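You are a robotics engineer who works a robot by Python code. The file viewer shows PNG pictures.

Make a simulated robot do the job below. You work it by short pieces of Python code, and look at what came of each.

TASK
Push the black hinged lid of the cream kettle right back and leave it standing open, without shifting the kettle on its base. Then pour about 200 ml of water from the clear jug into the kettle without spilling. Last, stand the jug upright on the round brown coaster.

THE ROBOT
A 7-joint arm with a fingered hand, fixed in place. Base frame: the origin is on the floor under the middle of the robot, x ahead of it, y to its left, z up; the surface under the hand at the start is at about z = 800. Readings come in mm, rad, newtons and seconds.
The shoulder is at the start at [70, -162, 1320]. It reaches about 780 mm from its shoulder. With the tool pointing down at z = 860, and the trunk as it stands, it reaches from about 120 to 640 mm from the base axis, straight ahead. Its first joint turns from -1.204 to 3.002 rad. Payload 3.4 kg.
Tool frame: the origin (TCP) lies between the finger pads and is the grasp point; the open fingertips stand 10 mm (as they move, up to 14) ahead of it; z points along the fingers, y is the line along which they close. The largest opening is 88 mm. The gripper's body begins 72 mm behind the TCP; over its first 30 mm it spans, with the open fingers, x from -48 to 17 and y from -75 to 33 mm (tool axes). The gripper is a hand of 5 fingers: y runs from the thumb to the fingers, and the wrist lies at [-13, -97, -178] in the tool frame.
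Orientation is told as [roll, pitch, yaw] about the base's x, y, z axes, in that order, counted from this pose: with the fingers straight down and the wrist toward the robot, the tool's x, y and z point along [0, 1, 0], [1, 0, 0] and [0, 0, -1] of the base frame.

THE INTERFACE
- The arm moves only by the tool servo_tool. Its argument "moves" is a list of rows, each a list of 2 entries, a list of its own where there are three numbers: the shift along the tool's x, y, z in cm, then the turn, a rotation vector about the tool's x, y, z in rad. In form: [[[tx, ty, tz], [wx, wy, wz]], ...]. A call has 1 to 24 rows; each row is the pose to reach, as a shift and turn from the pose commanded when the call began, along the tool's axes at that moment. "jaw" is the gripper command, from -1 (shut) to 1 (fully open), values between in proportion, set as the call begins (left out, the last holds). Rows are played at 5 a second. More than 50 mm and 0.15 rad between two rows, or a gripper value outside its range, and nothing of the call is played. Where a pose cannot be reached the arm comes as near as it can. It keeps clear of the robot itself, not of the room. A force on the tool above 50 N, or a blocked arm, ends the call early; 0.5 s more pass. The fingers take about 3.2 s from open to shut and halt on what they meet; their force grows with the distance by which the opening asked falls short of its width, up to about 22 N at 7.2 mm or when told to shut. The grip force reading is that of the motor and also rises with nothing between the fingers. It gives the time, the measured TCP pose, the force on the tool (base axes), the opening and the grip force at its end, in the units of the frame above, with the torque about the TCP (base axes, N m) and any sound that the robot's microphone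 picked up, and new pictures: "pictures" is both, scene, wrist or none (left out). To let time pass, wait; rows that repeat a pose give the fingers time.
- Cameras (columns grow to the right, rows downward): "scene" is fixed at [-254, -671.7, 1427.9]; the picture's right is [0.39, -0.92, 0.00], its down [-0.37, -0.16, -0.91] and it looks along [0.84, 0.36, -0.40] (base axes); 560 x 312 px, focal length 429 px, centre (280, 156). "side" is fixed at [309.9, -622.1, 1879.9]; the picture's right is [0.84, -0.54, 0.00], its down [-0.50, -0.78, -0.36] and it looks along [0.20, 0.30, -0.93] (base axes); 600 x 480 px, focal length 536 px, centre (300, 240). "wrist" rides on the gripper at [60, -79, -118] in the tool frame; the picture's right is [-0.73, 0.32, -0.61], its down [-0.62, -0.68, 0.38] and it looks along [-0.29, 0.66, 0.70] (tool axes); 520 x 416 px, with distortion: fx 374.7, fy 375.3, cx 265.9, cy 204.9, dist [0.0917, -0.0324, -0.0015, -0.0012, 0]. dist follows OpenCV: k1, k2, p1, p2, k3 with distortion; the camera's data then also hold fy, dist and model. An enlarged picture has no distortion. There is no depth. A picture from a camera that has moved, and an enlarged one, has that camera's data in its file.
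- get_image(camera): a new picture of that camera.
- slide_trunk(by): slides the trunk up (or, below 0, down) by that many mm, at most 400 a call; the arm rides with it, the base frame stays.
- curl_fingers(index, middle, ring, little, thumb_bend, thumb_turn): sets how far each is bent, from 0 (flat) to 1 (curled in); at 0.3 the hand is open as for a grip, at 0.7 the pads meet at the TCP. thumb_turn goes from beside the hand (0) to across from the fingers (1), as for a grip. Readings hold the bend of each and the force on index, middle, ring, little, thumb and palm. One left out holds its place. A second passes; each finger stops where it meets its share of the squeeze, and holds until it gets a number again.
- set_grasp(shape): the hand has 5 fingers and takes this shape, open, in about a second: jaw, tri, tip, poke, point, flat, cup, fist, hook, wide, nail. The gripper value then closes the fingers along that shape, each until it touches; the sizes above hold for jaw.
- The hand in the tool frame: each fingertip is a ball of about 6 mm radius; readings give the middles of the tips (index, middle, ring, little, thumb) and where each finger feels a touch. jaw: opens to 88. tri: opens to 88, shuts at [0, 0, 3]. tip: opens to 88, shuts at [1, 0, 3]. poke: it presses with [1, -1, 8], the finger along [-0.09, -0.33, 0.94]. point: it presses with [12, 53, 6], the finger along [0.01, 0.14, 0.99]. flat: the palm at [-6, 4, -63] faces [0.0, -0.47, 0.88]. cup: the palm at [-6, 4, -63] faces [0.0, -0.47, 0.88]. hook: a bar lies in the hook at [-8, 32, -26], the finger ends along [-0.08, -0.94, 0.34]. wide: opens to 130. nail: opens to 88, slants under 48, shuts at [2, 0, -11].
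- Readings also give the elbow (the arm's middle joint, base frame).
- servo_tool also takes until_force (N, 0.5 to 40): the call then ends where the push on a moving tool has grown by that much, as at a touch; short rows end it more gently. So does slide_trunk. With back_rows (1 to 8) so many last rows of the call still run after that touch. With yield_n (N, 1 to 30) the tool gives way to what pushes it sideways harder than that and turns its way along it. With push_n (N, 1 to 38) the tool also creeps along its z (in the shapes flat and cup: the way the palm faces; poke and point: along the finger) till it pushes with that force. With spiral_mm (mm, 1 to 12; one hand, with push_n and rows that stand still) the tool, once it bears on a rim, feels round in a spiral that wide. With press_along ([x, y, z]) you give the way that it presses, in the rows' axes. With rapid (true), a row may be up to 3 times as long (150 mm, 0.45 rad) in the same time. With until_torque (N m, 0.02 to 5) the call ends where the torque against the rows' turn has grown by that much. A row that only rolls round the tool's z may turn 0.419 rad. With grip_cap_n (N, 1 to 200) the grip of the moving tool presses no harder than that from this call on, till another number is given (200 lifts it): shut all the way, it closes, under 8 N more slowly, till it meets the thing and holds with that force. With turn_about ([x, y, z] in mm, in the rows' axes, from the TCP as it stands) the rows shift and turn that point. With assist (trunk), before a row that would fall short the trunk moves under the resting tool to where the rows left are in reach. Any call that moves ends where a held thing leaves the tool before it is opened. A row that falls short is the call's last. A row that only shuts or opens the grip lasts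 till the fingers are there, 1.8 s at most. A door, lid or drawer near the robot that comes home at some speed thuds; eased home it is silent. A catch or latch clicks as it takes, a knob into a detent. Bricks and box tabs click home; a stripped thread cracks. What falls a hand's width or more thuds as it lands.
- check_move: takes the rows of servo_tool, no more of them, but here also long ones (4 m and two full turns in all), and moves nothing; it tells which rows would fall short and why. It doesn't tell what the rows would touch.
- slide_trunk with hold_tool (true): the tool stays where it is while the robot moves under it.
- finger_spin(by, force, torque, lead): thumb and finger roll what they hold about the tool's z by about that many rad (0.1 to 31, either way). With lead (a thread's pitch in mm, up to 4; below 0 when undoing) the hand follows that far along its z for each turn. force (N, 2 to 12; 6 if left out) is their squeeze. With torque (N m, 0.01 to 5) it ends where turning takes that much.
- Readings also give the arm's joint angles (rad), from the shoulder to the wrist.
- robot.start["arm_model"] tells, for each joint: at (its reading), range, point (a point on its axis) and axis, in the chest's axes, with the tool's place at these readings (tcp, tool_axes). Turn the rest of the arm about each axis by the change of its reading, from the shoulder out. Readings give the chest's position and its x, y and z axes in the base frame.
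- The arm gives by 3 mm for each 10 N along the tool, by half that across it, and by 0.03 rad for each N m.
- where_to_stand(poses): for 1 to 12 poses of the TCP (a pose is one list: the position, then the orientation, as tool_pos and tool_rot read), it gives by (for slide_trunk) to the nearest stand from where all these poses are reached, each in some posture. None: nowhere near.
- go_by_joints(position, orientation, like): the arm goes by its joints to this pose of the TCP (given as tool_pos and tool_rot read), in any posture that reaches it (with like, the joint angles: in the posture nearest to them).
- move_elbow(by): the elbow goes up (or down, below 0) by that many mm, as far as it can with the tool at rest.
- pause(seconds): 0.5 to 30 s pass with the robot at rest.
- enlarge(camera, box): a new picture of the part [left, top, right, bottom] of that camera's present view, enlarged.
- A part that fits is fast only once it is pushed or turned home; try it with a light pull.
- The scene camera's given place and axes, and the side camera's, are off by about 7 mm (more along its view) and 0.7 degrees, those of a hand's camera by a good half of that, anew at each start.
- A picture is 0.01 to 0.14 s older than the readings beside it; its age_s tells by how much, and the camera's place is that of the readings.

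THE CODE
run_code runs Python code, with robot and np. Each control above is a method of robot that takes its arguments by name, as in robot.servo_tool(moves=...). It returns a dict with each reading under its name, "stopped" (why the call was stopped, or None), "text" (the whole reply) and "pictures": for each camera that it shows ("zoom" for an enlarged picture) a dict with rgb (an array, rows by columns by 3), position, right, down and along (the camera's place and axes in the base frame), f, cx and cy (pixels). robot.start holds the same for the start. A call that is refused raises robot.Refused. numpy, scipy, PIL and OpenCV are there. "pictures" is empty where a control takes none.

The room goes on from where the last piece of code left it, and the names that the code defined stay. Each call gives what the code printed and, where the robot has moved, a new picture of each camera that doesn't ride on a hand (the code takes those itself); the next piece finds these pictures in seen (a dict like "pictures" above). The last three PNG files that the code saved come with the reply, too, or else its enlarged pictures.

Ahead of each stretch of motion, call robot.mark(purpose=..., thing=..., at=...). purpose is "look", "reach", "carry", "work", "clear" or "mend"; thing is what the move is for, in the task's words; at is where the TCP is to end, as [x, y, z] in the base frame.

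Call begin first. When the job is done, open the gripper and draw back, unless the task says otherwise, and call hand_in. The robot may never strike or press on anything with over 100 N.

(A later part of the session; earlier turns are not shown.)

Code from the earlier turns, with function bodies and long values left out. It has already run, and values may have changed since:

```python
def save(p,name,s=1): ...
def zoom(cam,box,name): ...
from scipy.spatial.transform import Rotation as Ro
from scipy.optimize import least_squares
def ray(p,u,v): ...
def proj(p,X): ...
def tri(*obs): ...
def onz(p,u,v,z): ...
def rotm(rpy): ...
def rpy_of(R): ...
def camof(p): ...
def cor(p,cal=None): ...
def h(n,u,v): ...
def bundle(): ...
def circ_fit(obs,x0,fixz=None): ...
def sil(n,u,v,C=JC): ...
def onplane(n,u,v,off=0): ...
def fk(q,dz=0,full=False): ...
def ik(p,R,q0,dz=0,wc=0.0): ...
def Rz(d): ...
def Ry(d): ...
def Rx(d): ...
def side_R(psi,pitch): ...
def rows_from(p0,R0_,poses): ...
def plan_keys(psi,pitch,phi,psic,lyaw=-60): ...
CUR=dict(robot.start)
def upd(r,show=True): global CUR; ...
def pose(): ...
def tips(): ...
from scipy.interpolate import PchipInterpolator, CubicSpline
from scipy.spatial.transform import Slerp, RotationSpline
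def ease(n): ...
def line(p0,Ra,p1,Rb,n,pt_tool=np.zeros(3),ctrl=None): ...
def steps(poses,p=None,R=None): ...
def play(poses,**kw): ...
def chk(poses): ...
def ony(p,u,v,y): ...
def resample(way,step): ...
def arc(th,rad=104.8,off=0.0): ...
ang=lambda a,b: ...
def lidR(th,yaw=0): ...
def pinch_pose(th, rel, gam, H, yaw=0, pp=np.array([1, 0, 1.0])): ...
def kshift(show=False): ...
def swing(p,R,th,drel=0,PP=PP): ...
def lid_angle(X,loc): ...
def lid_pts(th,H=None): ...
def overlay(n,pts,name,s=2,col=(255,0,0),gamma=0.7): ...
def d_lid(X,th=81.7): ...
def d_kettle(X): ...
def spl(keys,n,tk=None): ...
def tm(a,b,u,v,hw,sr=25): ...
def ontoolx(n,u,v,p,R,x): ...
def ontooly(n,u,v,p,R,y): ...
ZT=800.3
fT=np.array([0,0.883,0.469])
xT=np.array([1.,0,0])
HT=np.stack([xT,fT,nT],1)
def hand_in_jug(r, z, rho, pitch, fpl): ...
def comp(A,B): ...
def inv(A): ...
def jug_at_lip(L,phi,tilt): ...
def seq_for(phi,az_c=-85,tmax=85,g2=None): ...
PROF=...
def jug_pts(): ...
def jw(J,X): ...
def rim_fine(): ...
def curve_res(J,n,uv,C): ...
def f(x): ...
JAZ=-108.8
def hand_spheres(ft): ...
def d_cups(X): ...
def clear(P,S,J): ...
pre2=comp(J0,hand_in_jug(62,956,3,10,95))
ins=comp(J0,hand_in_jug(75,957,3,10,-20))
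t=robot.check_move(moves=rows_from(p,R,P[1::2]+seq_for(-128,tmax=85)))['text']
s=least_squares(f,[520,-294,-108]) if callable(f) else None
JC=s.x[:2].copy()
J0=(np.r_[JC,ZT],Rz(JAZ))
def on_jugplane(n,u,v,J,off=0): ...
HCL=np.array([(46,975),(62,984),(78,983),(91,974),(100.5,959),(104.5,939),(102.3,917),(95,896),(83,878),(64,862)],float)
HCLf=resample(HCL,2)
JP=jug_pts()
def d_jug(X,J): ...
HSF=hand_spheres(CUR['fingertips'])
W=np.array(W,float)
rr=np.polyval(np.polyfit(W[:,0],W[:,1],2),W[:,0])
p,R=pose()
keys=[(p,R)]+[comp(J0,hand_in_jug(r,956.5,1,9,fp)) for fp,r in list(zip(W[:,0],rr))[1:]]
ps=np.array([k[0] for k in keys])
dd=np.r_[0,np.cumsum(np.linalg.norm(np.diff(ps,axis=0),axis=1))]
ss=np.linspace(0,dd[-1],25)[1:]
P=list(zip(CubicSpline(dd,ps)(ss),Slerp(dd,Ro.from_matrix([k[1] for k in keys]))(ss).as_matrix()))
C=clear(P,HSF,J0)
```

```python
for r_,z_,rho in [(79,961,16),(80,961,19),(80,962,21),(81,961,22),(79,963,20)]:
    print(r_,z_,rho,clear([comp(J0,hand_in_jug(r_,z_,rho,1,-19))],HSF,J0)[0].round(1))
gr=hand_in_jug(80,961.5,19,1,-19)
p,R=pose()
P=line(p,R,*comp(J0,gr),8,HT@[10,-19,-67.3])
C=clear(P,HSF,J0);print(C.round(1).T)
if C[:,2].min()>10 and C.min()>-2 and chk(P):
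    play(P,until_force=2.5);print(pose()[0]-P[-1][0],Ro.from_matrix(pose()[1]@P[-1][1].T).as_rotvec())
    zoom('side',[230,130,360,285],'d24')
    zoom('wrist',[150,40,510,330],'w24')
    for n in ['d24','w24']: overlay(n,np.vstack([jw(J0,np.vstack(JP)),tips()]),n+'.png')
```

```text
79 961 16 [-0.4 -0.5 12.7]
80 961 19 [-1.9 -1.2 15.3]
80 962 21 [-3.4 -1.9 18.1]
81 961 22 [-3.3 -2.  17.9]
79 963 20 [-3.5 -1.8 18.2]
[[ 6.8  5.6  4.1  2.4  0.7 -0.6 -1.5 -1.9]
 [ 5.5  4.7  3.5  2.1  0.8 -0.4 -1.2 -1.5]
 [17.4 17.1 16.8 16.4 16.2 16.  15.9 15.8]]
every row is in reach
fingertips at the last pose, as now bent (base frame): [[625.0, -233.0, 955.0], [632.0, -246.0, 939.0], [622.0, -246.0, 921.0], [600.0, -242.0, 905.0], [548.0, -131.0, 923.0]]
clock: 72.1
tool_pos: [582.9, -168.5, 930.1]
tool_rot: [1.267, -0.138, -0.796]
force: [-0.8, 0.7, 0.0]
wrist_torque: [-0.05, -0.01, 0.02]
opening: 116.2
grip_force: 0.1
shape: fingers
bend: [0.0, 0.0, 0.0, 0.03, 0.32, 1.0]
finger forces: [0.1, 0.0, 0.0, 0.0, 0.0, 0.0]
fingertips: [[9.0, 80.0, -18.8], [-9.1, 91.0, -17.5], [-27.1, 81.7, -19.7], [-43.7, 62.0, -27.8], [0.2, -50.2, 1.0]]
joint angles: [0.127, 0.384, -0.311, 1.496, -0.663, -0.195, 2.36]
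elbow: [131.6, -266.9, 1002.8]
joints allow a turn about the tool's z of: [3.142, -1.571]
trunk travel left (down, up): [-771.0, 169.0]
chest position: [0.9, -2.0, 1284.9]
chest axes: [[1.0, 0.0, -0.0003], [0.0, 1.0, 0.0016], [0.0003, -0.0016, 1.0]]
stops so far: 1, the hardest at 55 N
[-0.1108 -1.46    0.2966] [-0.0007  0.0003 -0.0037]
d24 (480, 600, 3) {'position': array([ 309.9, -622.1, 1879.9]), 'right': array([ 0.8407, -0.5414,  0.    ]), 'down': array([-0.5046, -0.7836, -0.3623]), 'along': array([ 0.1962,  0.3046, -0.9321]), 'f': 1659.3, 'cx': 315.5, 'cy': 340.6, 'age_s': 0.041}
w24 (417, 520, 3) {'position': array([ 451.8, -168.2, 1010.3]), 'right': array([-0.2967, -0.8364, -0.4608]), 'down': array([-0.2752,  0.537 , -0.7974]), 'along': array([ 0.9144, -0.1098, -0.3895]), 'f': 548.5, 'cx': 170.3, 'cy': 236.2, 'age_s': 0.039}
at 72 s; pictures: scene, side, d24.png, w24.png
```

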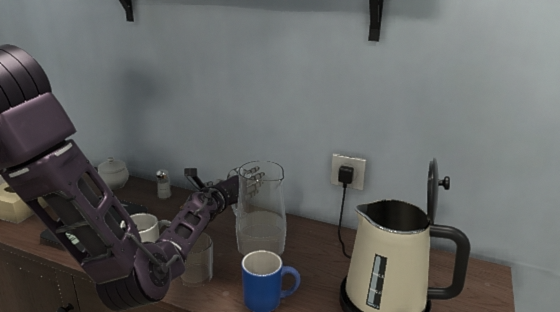

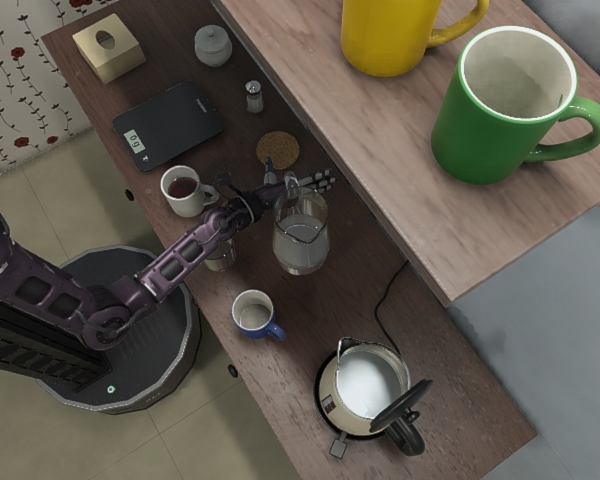

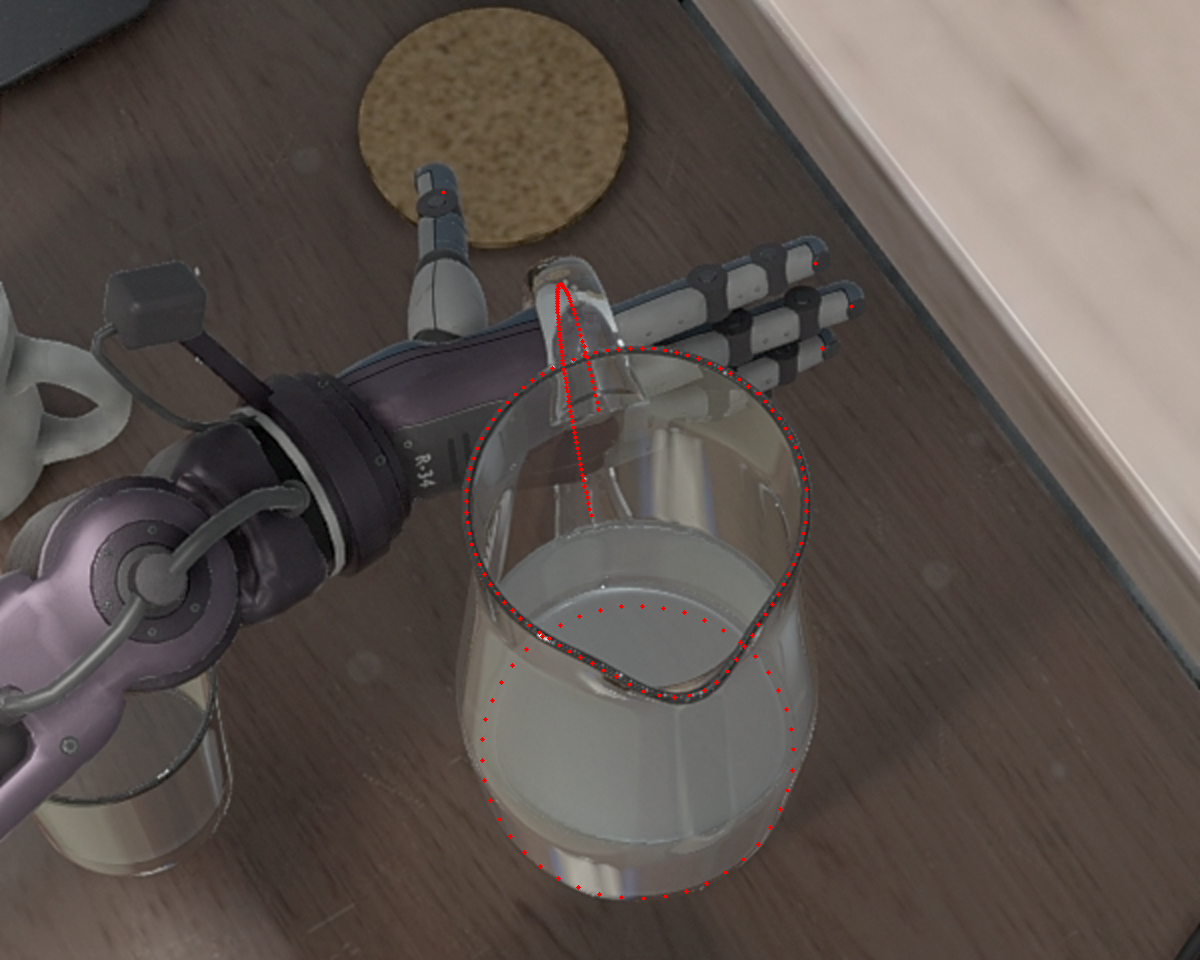

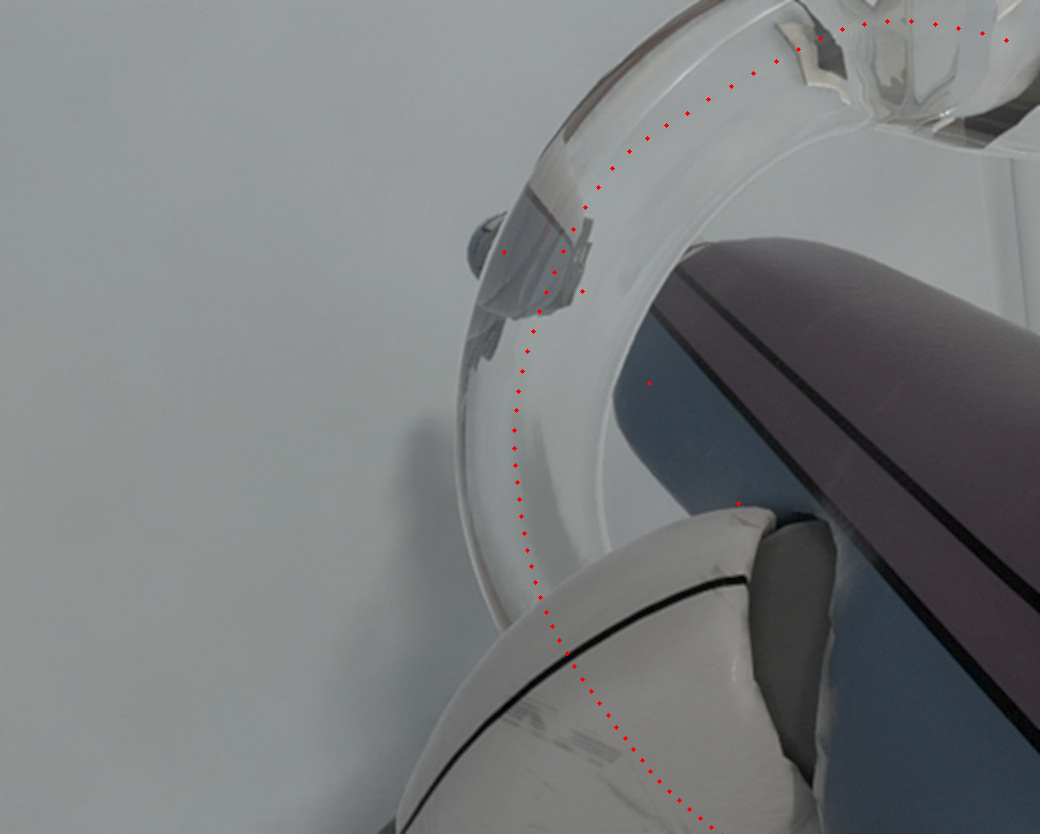

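```python
upd(robot.curl_fingers(index=1.0,middle=1.0,ring=0.55,little=0.5),False);print(CUR['bend'],CUR['finger forces'],CUR['clock'])
if CUR['bend'][0]<0.8 and max(CUR['finger forces'][:2])<1:
    upd(robot.curl_fingers(index=1.0,middle=1.0),False)
print(CUR['text'])
print(np.array(CUR['fingertips'])@HT)
zoom('side',[230,130,360,285],'d25')
zoom('wrist',[130,60,490,350],'w25')
for n in ['d25','w25']: overlay(n,np.vstack([jw(J0,np.vstack(JP)),tips()]),n+'.png')
```

```text
[0.36, 0.26, 0.37, 0.46, 0.35, 0.97] [0.0, 0.1, 0.1, 0.0, 0.0, 0.1] 73.3
clock: 74.6
tool_pos: [582.9, -168.7, 929.7]
tool_rot: [1.267, -0.138, -0.796]
force: [1.1, -0.8, 0.2]
mean force: [0.03, 0.13, -0.02]
wrist_torque: [0.0, 0.02, 0.03]
opening: 31.0
grip_force: 0.1
shape: fingers
bend: [0.75, 0.68, 0.55, 0.5, 0.34, 0.97]
finger forces: [0.7, 0.0, 0.0, 0.0, 0.0, 0.0]
fingertips: [[4.4, -5.3, -4.1], [-7.7, 7.2, 4.4], [-23.2, 23.0, 0.4], [-36.1, 29.7, -10.7], [0.2, -50.2, 1.0]]
touch: [[9.5, 16.0, -44.4], -, -, -, -]
joint angles: [0.127, 0.384, -0.311, 1.494, -0.663, -0.194, 2.36]
elbow: [131.6, -266.9, 1002.8]
trunk travel left (down, up): [-771.0, 169.0]
chest position: [1.0, -2.1, 1284.9]
chest axes: [[1.0, 0.0, -0.0004], [0.0, 1.0, 0.0016], [0.0004, -0.0016, 1.0]]
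stops so far: 1, the hardest at 55 N
[[  4.4     -6.6028  -1.1346]
 [ -7.7      8.4212   0.5084]
 [-23.2     20.4966 -10.4338]
 [-36.1     21.2068 -23.3774]
 [  0.2    -43.8576  24.4268]]
d25 (480, 600, 3) {'position': array([ 309.9, -622.1, 1879.9]), 'right': array([ 0.8407, -0.5414,  0.    ]), 'down': array([-0.5046, -0.7836, -0.3623]), 'along': array([ 0.1962,  0.3046, -0.9321]), 'f': 1659.3, 'cx': 315.5, 'cy': 340.6, 'age_s': 0.015}
w25 (417, 520, 3) {'position': array([ 451.9, -168.5, 1009.9]), 'right': array([-0.2965, -0.8362, -0.4612]), 'down': array([-0.2759,  0.5373, -0.797 ]), 'along': array([ 0.9143, -0.1091, -0.39  ]), 'f': 547.4, 'cx': 198.3, 'cy': 208.1, 'age_s': 0.047}
at 75 s; pictures: scene, side, d25.png, w25.png
```

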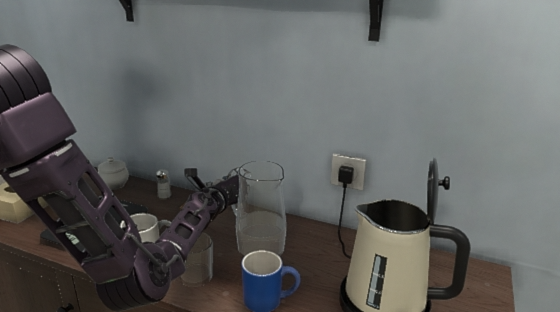

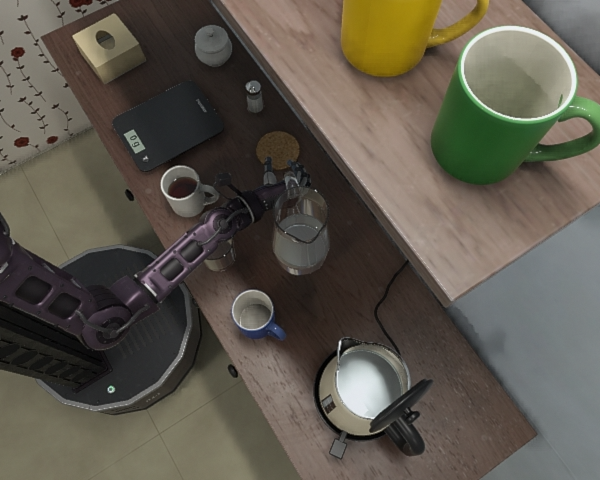

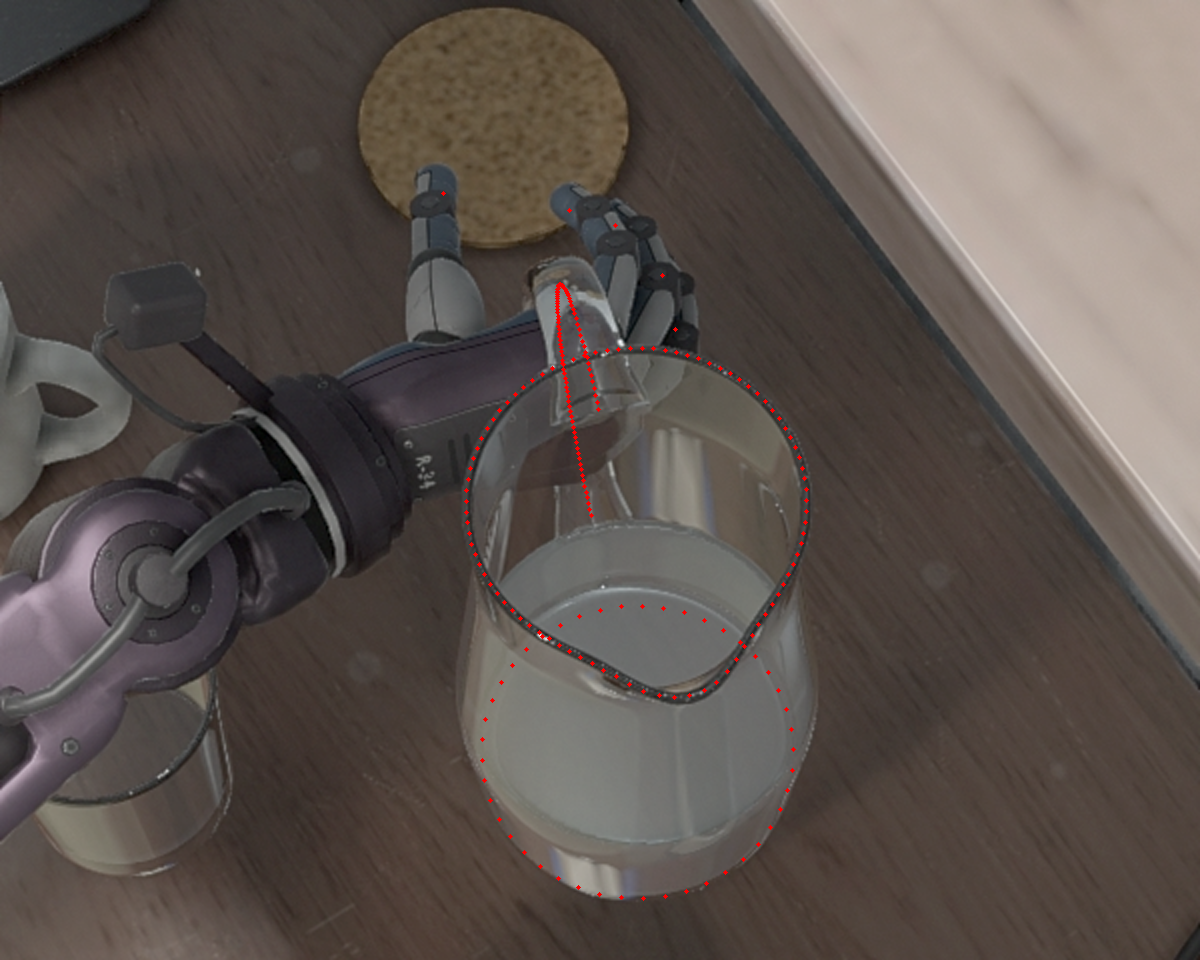

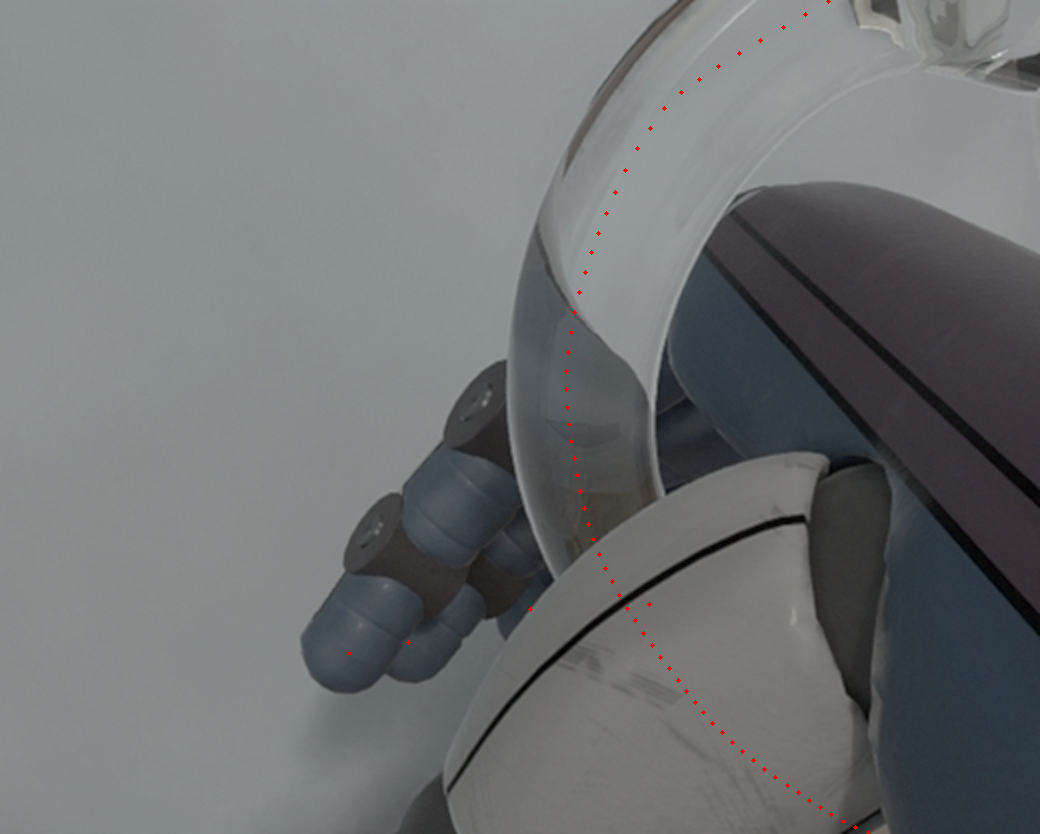

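```python
zoom('wrist',[130,60,490,350],'w26a')
upd(robot.curl_fingers(ring=1.0,little=1.0))
print(np.array(CUR['fingertips'])@HT)
zoom('side',[230,130,360,285],'d26')
zoom('wrist',[130,60,490,350],'w26')
for n in ['w26a','d26','w26']: overlay(n,np.vstack([jw(J0,np.vstack(JP)),tips()]),n+'.png')
```

```text
w26a (417, 520, 3) {'position': array([ 451.9, -168.5, 1009.9]), 'right': array([-0.2965, -0.8362, -0.4612]), 'down': array([-0.2759,  0.5373, -0.797 ]), 'along': array([ 0.9143, -0.1091, -0.39  ]), 'f': 547.4, 'cx': 198.3, 'cy': 208.1, 'age_s': 0.047}
clock: 75.9
tool_pos: [583.3, -168.6, 929.6]
tool_rot: [1.266, -0.136, -0.793]
force: [2.1, 0.4, 1.2]
mean force: [1.59, -0.48, 0.23]
wrist_torque: [-0.01, -0.07, 0.07]
opening: 22.6
grip_force: 1.0
shape: fingers
bend: [0.81, 0.86, 0.82, 0.78, 0.3, 0.98]
finger forces: [0.2, 0.1, 0.0, 2.1, 0.0, 0.1]
fingertips: [[3.6, -14.1, -11.5], [-9.2, -17.9, -21.6], [-19.3, -12.1, -20.1], [-29.6, -6.3, -19.9], [0.2, -50.2, 1.0]]
touch: [-, -, -, [-37.0, 4.8, -31.9], -]
joint angles: [0.129, 0.387, -0.312, 1.494, -0.661, -0.194, 2.361]
elbow: [136.0, -268.9, 1002.3]
trunk travel left (down, up): [-771.0, 169.0]
chest position: [1.2, -2.1, 1284.9]
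chest axes: [[1.0, 0.0, -0.0006], [0.0, 1.0, 0.0017], [0.0006, -0.0017, 1.0]]
stops so far: 1, the hardest at 55 N
[[  3.6    -17.8438  -3.5416]
 [ -9.2    -25.9361 -10.6777]
 [-19.3    -20.1112 -12.0734]
 [-29.6    -14.896  -14.617 ]
 [  0.2    -43.8576  24.4268]]
d26 (480, 600, 3) {'position': array([ 309.9, -622.1, 1879.9]), 'right': array([ 0.8407, -0.5414,  0.    ]), 'down': array([-0.5046, -0.7836, -0.3623]), 'along': array([ 0.1962,  0.3046, -0.9321]), 'f': 1659.3, 'cx': 315.5, 'cy': 340.6, 'age_s': 0.019}
w26 (417, 520, 3) {'position': array([ 451.7, -168.3, 1009.8]), 'right': array([-0.2939, -0.8369, -0.4619]), 'down': array([-0.2775,  0.5371, -0.7966]), 'along': array([ 0.9147, -0.1059, -0.3901]), 'f': 547.4, 'cx': 198.3, 'cy': 208.1, 'age_s': 0.018}
at 76 s; pictures: scene, side, w26a.png, d26.png, w26.png
```

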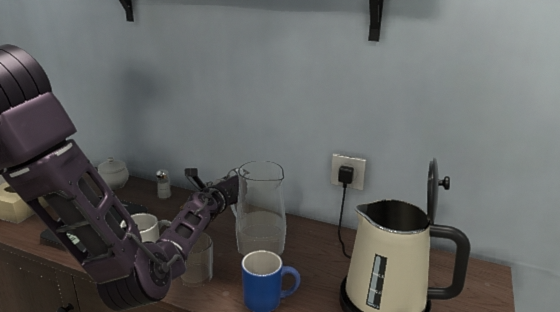

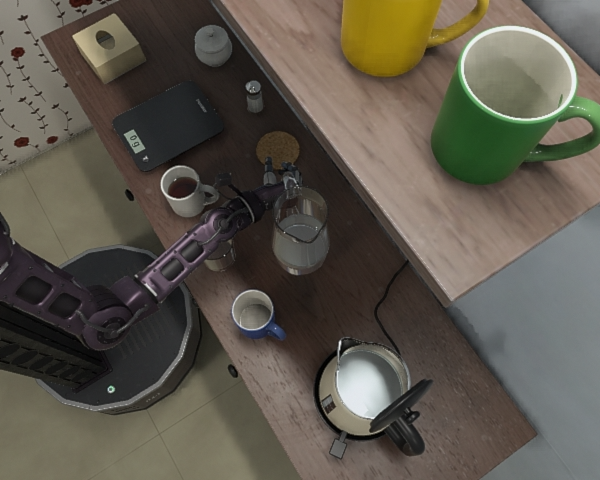

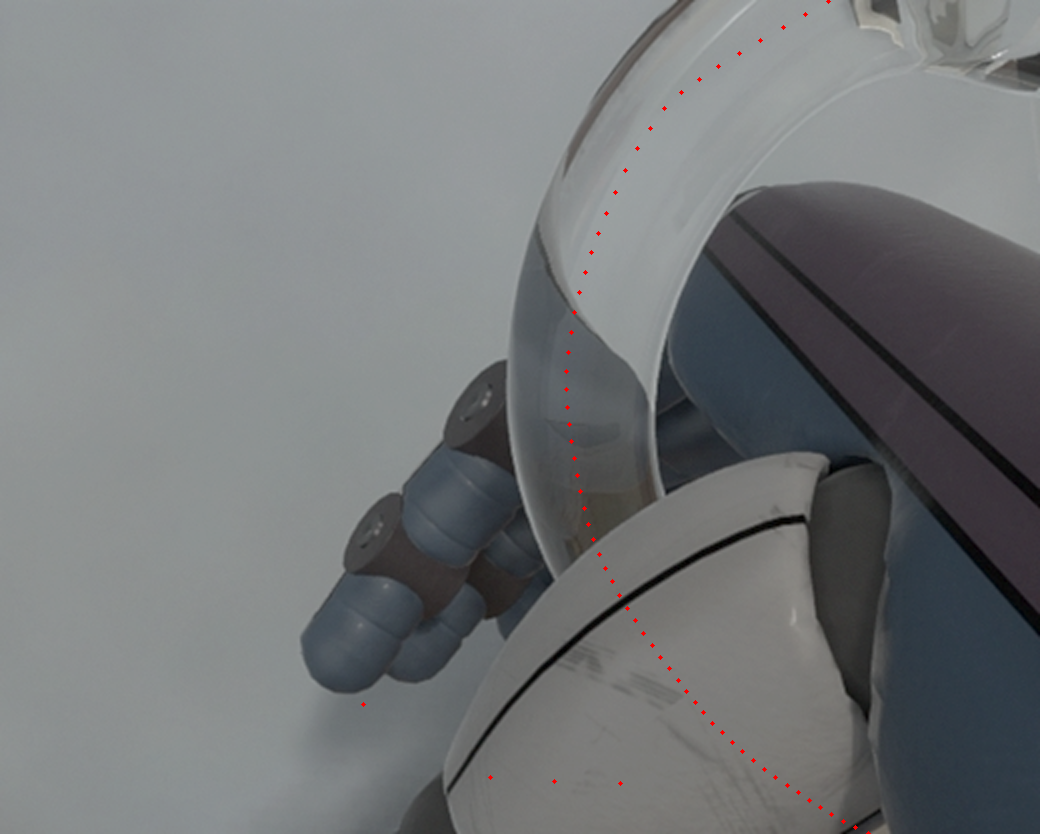

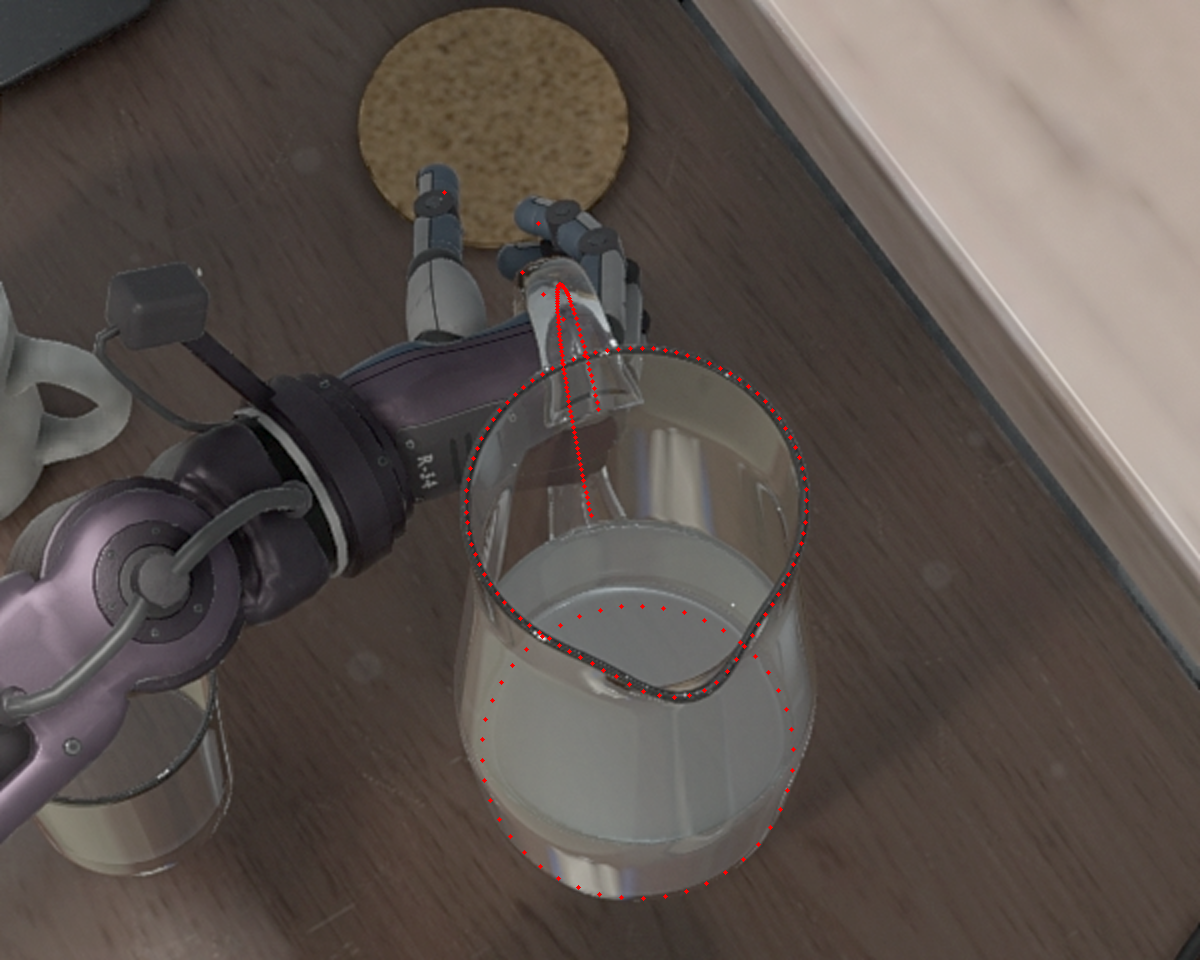

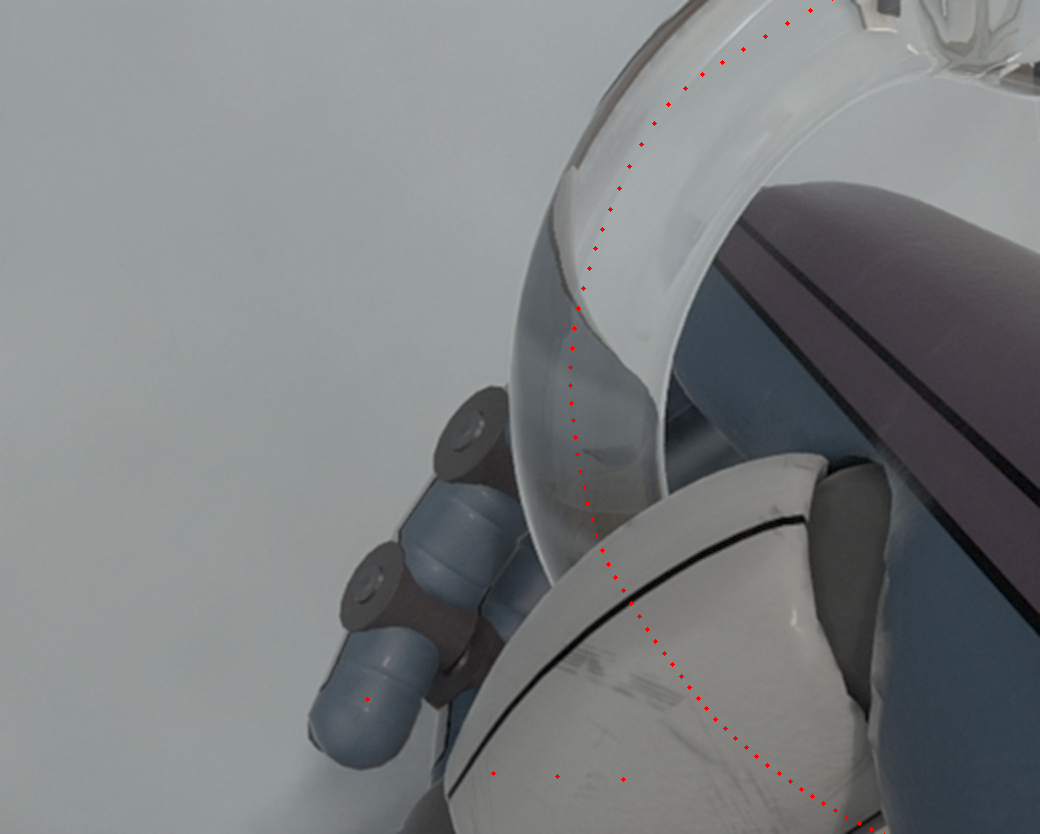

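```python
upd(robot.pause(seconds=2))
print(np.array(CUR['fingertips'])@HT)
zoom('side',[230,130,360,285],'d27')
zoom('wrist',[130,60,490,350],'w27')
zoom('scene',[180,150,310,265],'s27')
for n in ['s27','d27','w27']: overlay(n,np.vstack([jw(J0,np.vstack(JP)),tips()]),n+'.png')
```

```text
clock: 77.9
tool_pos: [583.1, -166.4, 928.9]
tool_rot: [1.272, -0.136, -0.797]
force: [2.0, 5.0, -0.7]
mean force: [1.48, 2.8, -0.58]
wrist_torque: [0.05, -0.08, -0.18]
opening: 21.6
grip_force: 2.4
shape: fingers
bend: [0.81, 0.96, 0.94, 0.91, 0.36, 1.0]
finger forces: [0.0, 3.2, 0.0, 1.2, 0.1, 0.4]
fingertips: [[3.7, -15.2, -10.7], [-7.8, -11.6, -42.2], [-19.2, -17.1, -43.5], [-25.8, -19.4, -40.4], [-0.2, -49.5, 0.5]]
touch: [-, [-9.1, -10.0, -45.8], -, [-31.5, -2.1, -38.6], -]
joint angles: [0.127, 0.374, -0.302, 1.489, -0.67, -0.187, 2.36]
elbow: [132.1, -265.8, 1000.0]
trunk travel left (down, up): [-771.0, 169.0]
chest position: [0.7, -1.1, 1284.5]
chest axes: [[1.0, 0.0, -0.0008], [0.0, 1.0, 0.0008], [0.0008, -0.0008, 1.0]]
stops so far: 1, the hardest at 55 N
[[  3.7    -18.4399  -2.3193]
 [ -7.8    -30.0346 -31.8222]
 [-19.2    -35.5008 -30.3906]
 [-25.8    -36.0778 -26.5746]
 [ -0.2    -43.474   23.657 ]]
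d27 (480, 600, 3) {'position': array([ 309.9, -622.1, 1879.9]), 'right': array([ 0.8407, -0.5414,  0.    ]), 'down': array([-0.5046, -0.7836, -0.3623]), 'along': array([ 0.1962,  0.3046, -0.9321]), 'f': 1659.3, 'cx': 315.5, 'cy': 340.6, 'age_s': 0.025}
w27 (417, 520, 3) {'position': array([ 451.7, -166.7, 1009. ]), 'right': array([-0.2963, -0.8341, -0.4652]), 'down': array([-0.2735,  0.5408, -0.7955]), 'along': array([ 0.9151, -0.1085, -0.3884]), 'f': 547.4, 'cx': 198.3, 'cy': 208.1, 'age_s': 0.024}
s27 (312, 560, 3) {'position': array([-254. , -671.7, 1427.9]), 'right': array([ 0.3907, -0.9205,  0.    ]), 'down': array([-0.3717, -0.1578, -0.9148]), 'along': array([ 0.8421,  0.3574, -0.4038]), 'f': 1162.8, 'cx': 375.0, 'cy': 16.3, 'age_s': 0.042}
at 78 s; pictures: scene, side, s27.png, d27.png, w27.png
```

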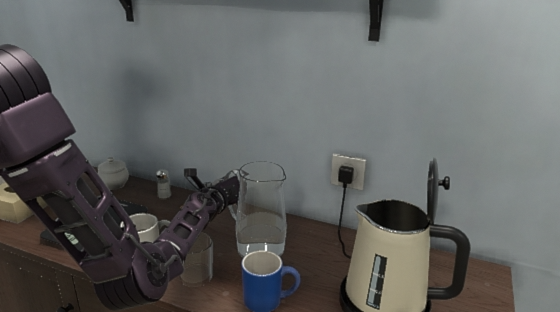

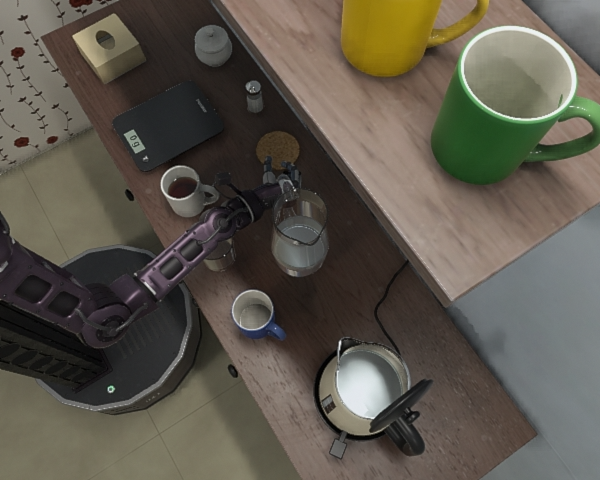

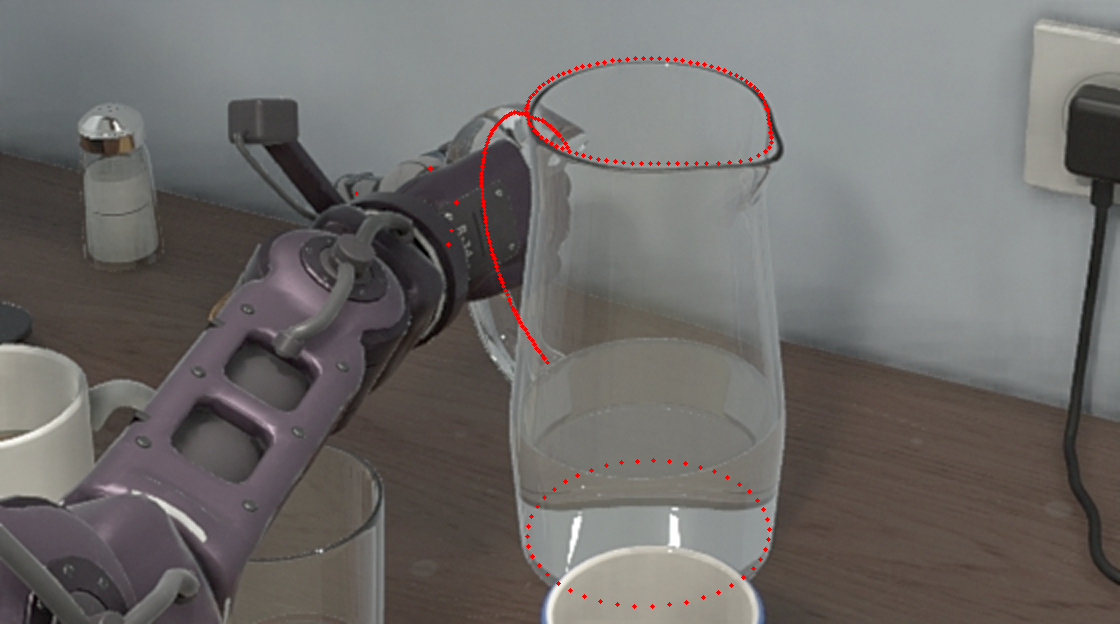

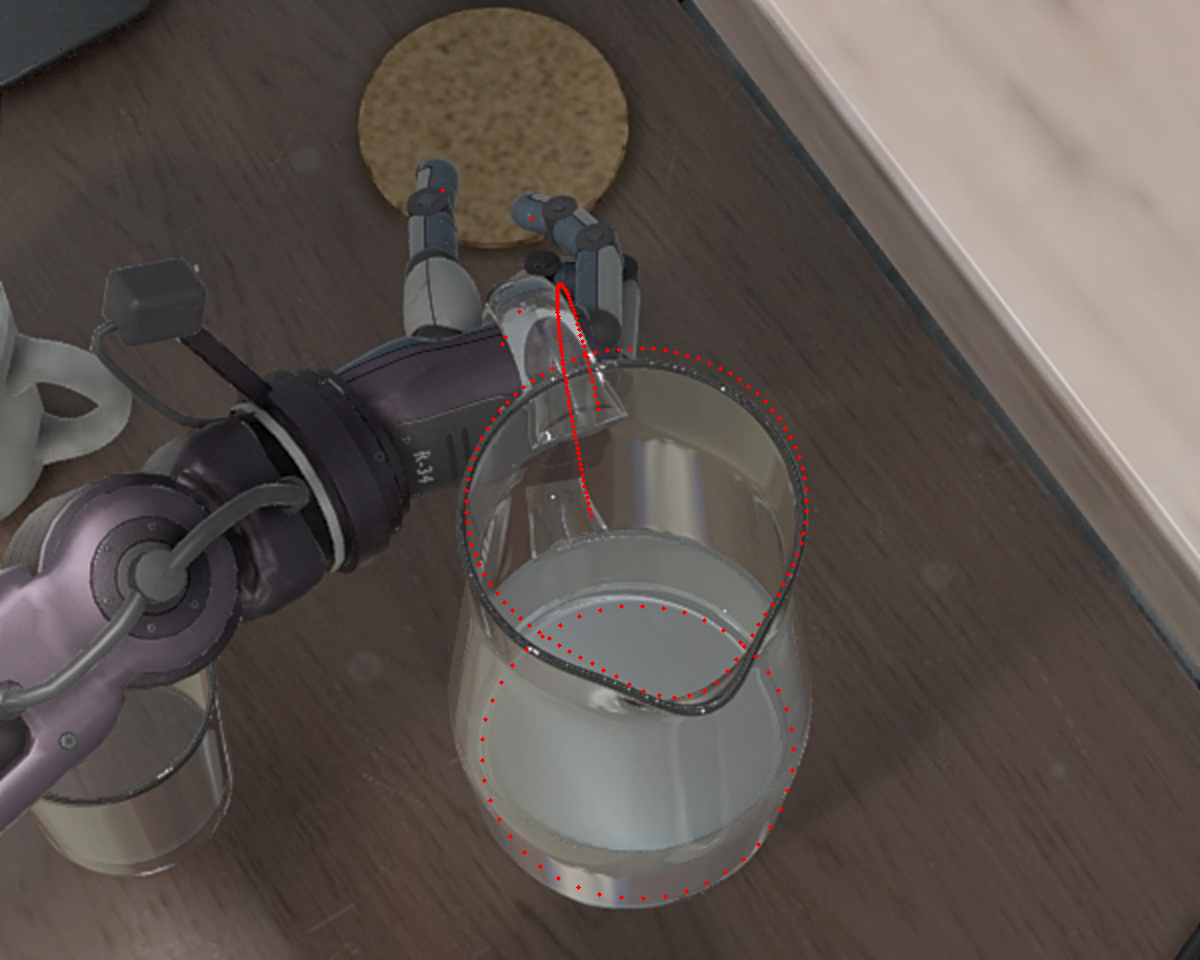

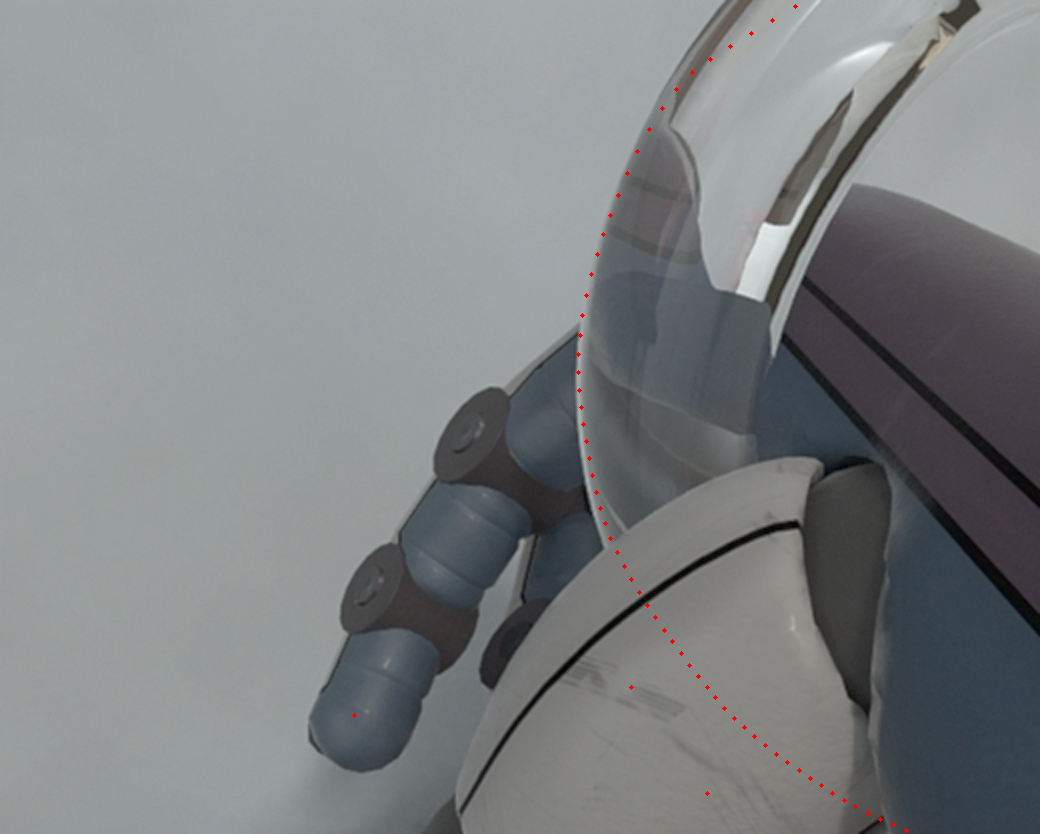

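```python
p,R=pose()
HK=HT@[12,-30,-62]
fw=R@fT
Rn=Ro.from_rotvec(-np.radians(5)*fw).as_matrix()@R
print((Rn@xT),(R@xT))
P=line(p,R,p+R@HK+[0,-2,25]-Rn@HK,Rn,9,HK);P+=[P[-1]]*4
robot.mark(purpose='carry',thing='clear jug',at=[540,-500,1230])
play(P)
print(np.array(CUR['fingertips'])@HT)
zoom('side',[230,130,360,285],'d28')
zoom('wrist',[130,60,490,350],'w28')
zoom('scene',[180,140,310,265],'s28')
for n in ['s28','d28','w28']: overlay(n,np.vstack([jw((J0[0]+[0,0,25],J0[1]),np.vstack(JP)),tips()]),n+'.png')
```

```text
[0.146  0.3754 0.9153] [0.12   0.2984 0.9469]
clock: 80.7
tool_pos: [580.6, -173.0, 949.7]
tool_rot: [1.189, -0.171, -0.776]
force: [-0.1, 0.0, -13.9]
mean force: [-0.2, 0.02, -14.16]
wrist_torque: [1.75, -1.07, 0.0]
opening: 21.6
grip_force: 28.9
shape: fingers
bend: [0.81, 0.95, 0.93, 0.91, 0.36, 1.0]
finger forces: [0.0, 5.7, 15.9, 7.7, 0.0, 28.6]
fingertips: [[3.7, -15.2, -10.7], [-7.5, -11.1, -42.8], [-17.7, -17.5, -41.4], [-24.6, -18.7, -41.4], [-0.2, -49.5, 0.5]]
touch: [-, [-8.3, -9.9, -44.5], [-19.9, -17.8, -41.5], [-34.1, -5.7, -40.3], -]
joint angles: [0.166, 0.522, -0.438, 1.611, -0.534, -0.358, 2.307]
elbow: [140.1, -304.4, 1019.6]
joints allow a turn about the tool's z of: [2.618, -2.094]
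trunk travel left (down, up): [-771.0, 169.0]
chest position: [2.8, -3.7, 1284.6]
chest axes: [[1.0, 0.0, -0.0019], [0.0, 1.0, 0.0027], [0.0019, -0.0027, 1.0]]
stops so far: 1, the hardest at 55 N
[[  3.7    -18.4399  -2.3193]
 [ -7.5    -29.8745 -32.5865]
 [-17.7    -34.8691 -28.3487]
 [-24.6    -35.9287 -27.7859]
 [ -0.2    -43.474   23.657 ]]
d28 (480, 600, 3) {'position': array([ 309.9, -622.1, 1879.9]), 'right': array([ 0.8407, -0.5414,  0.    ]), 'down': array([-0.5046, -0.7836, -0.3623]), 'along': array([ 0.1962,  0.3046, -0.9321]), 'f': 1659.3, 'cx': 315.5, 'cy': 340.6, 'age_s': 0.017}
w28 (417, 520, 3) {'position': array([ 453.5, -169.3, 1033.1]), 'right': array([-0.3017, -0.871 , -0.3879]), 'down': array([-0.3049,  0.4735, -0.8263]), 'along': array([ 0.9034, -0.131 , -0.4084]), 'f': 547.4, 'cx': 198.3, 'cy': 208.1, 'age_s': 0.049}
s28 (312, 560, 3) {'position': array([-254. , -671.7, 1427.9]), 'right': array([ 0.3907, -0.9205,  0.    ]), 'down': array([-0.3717, -0.1578, -0.9148]), 'along': array([ 0.8421,  0.3574, -0.4038]), 'f': 1069.8, 'cx': 367.4, 'cy': 39.9, 'age_s': 0.034}
at 81 s; pictures: scene, side, s28.png, d28.png, w28.png
```

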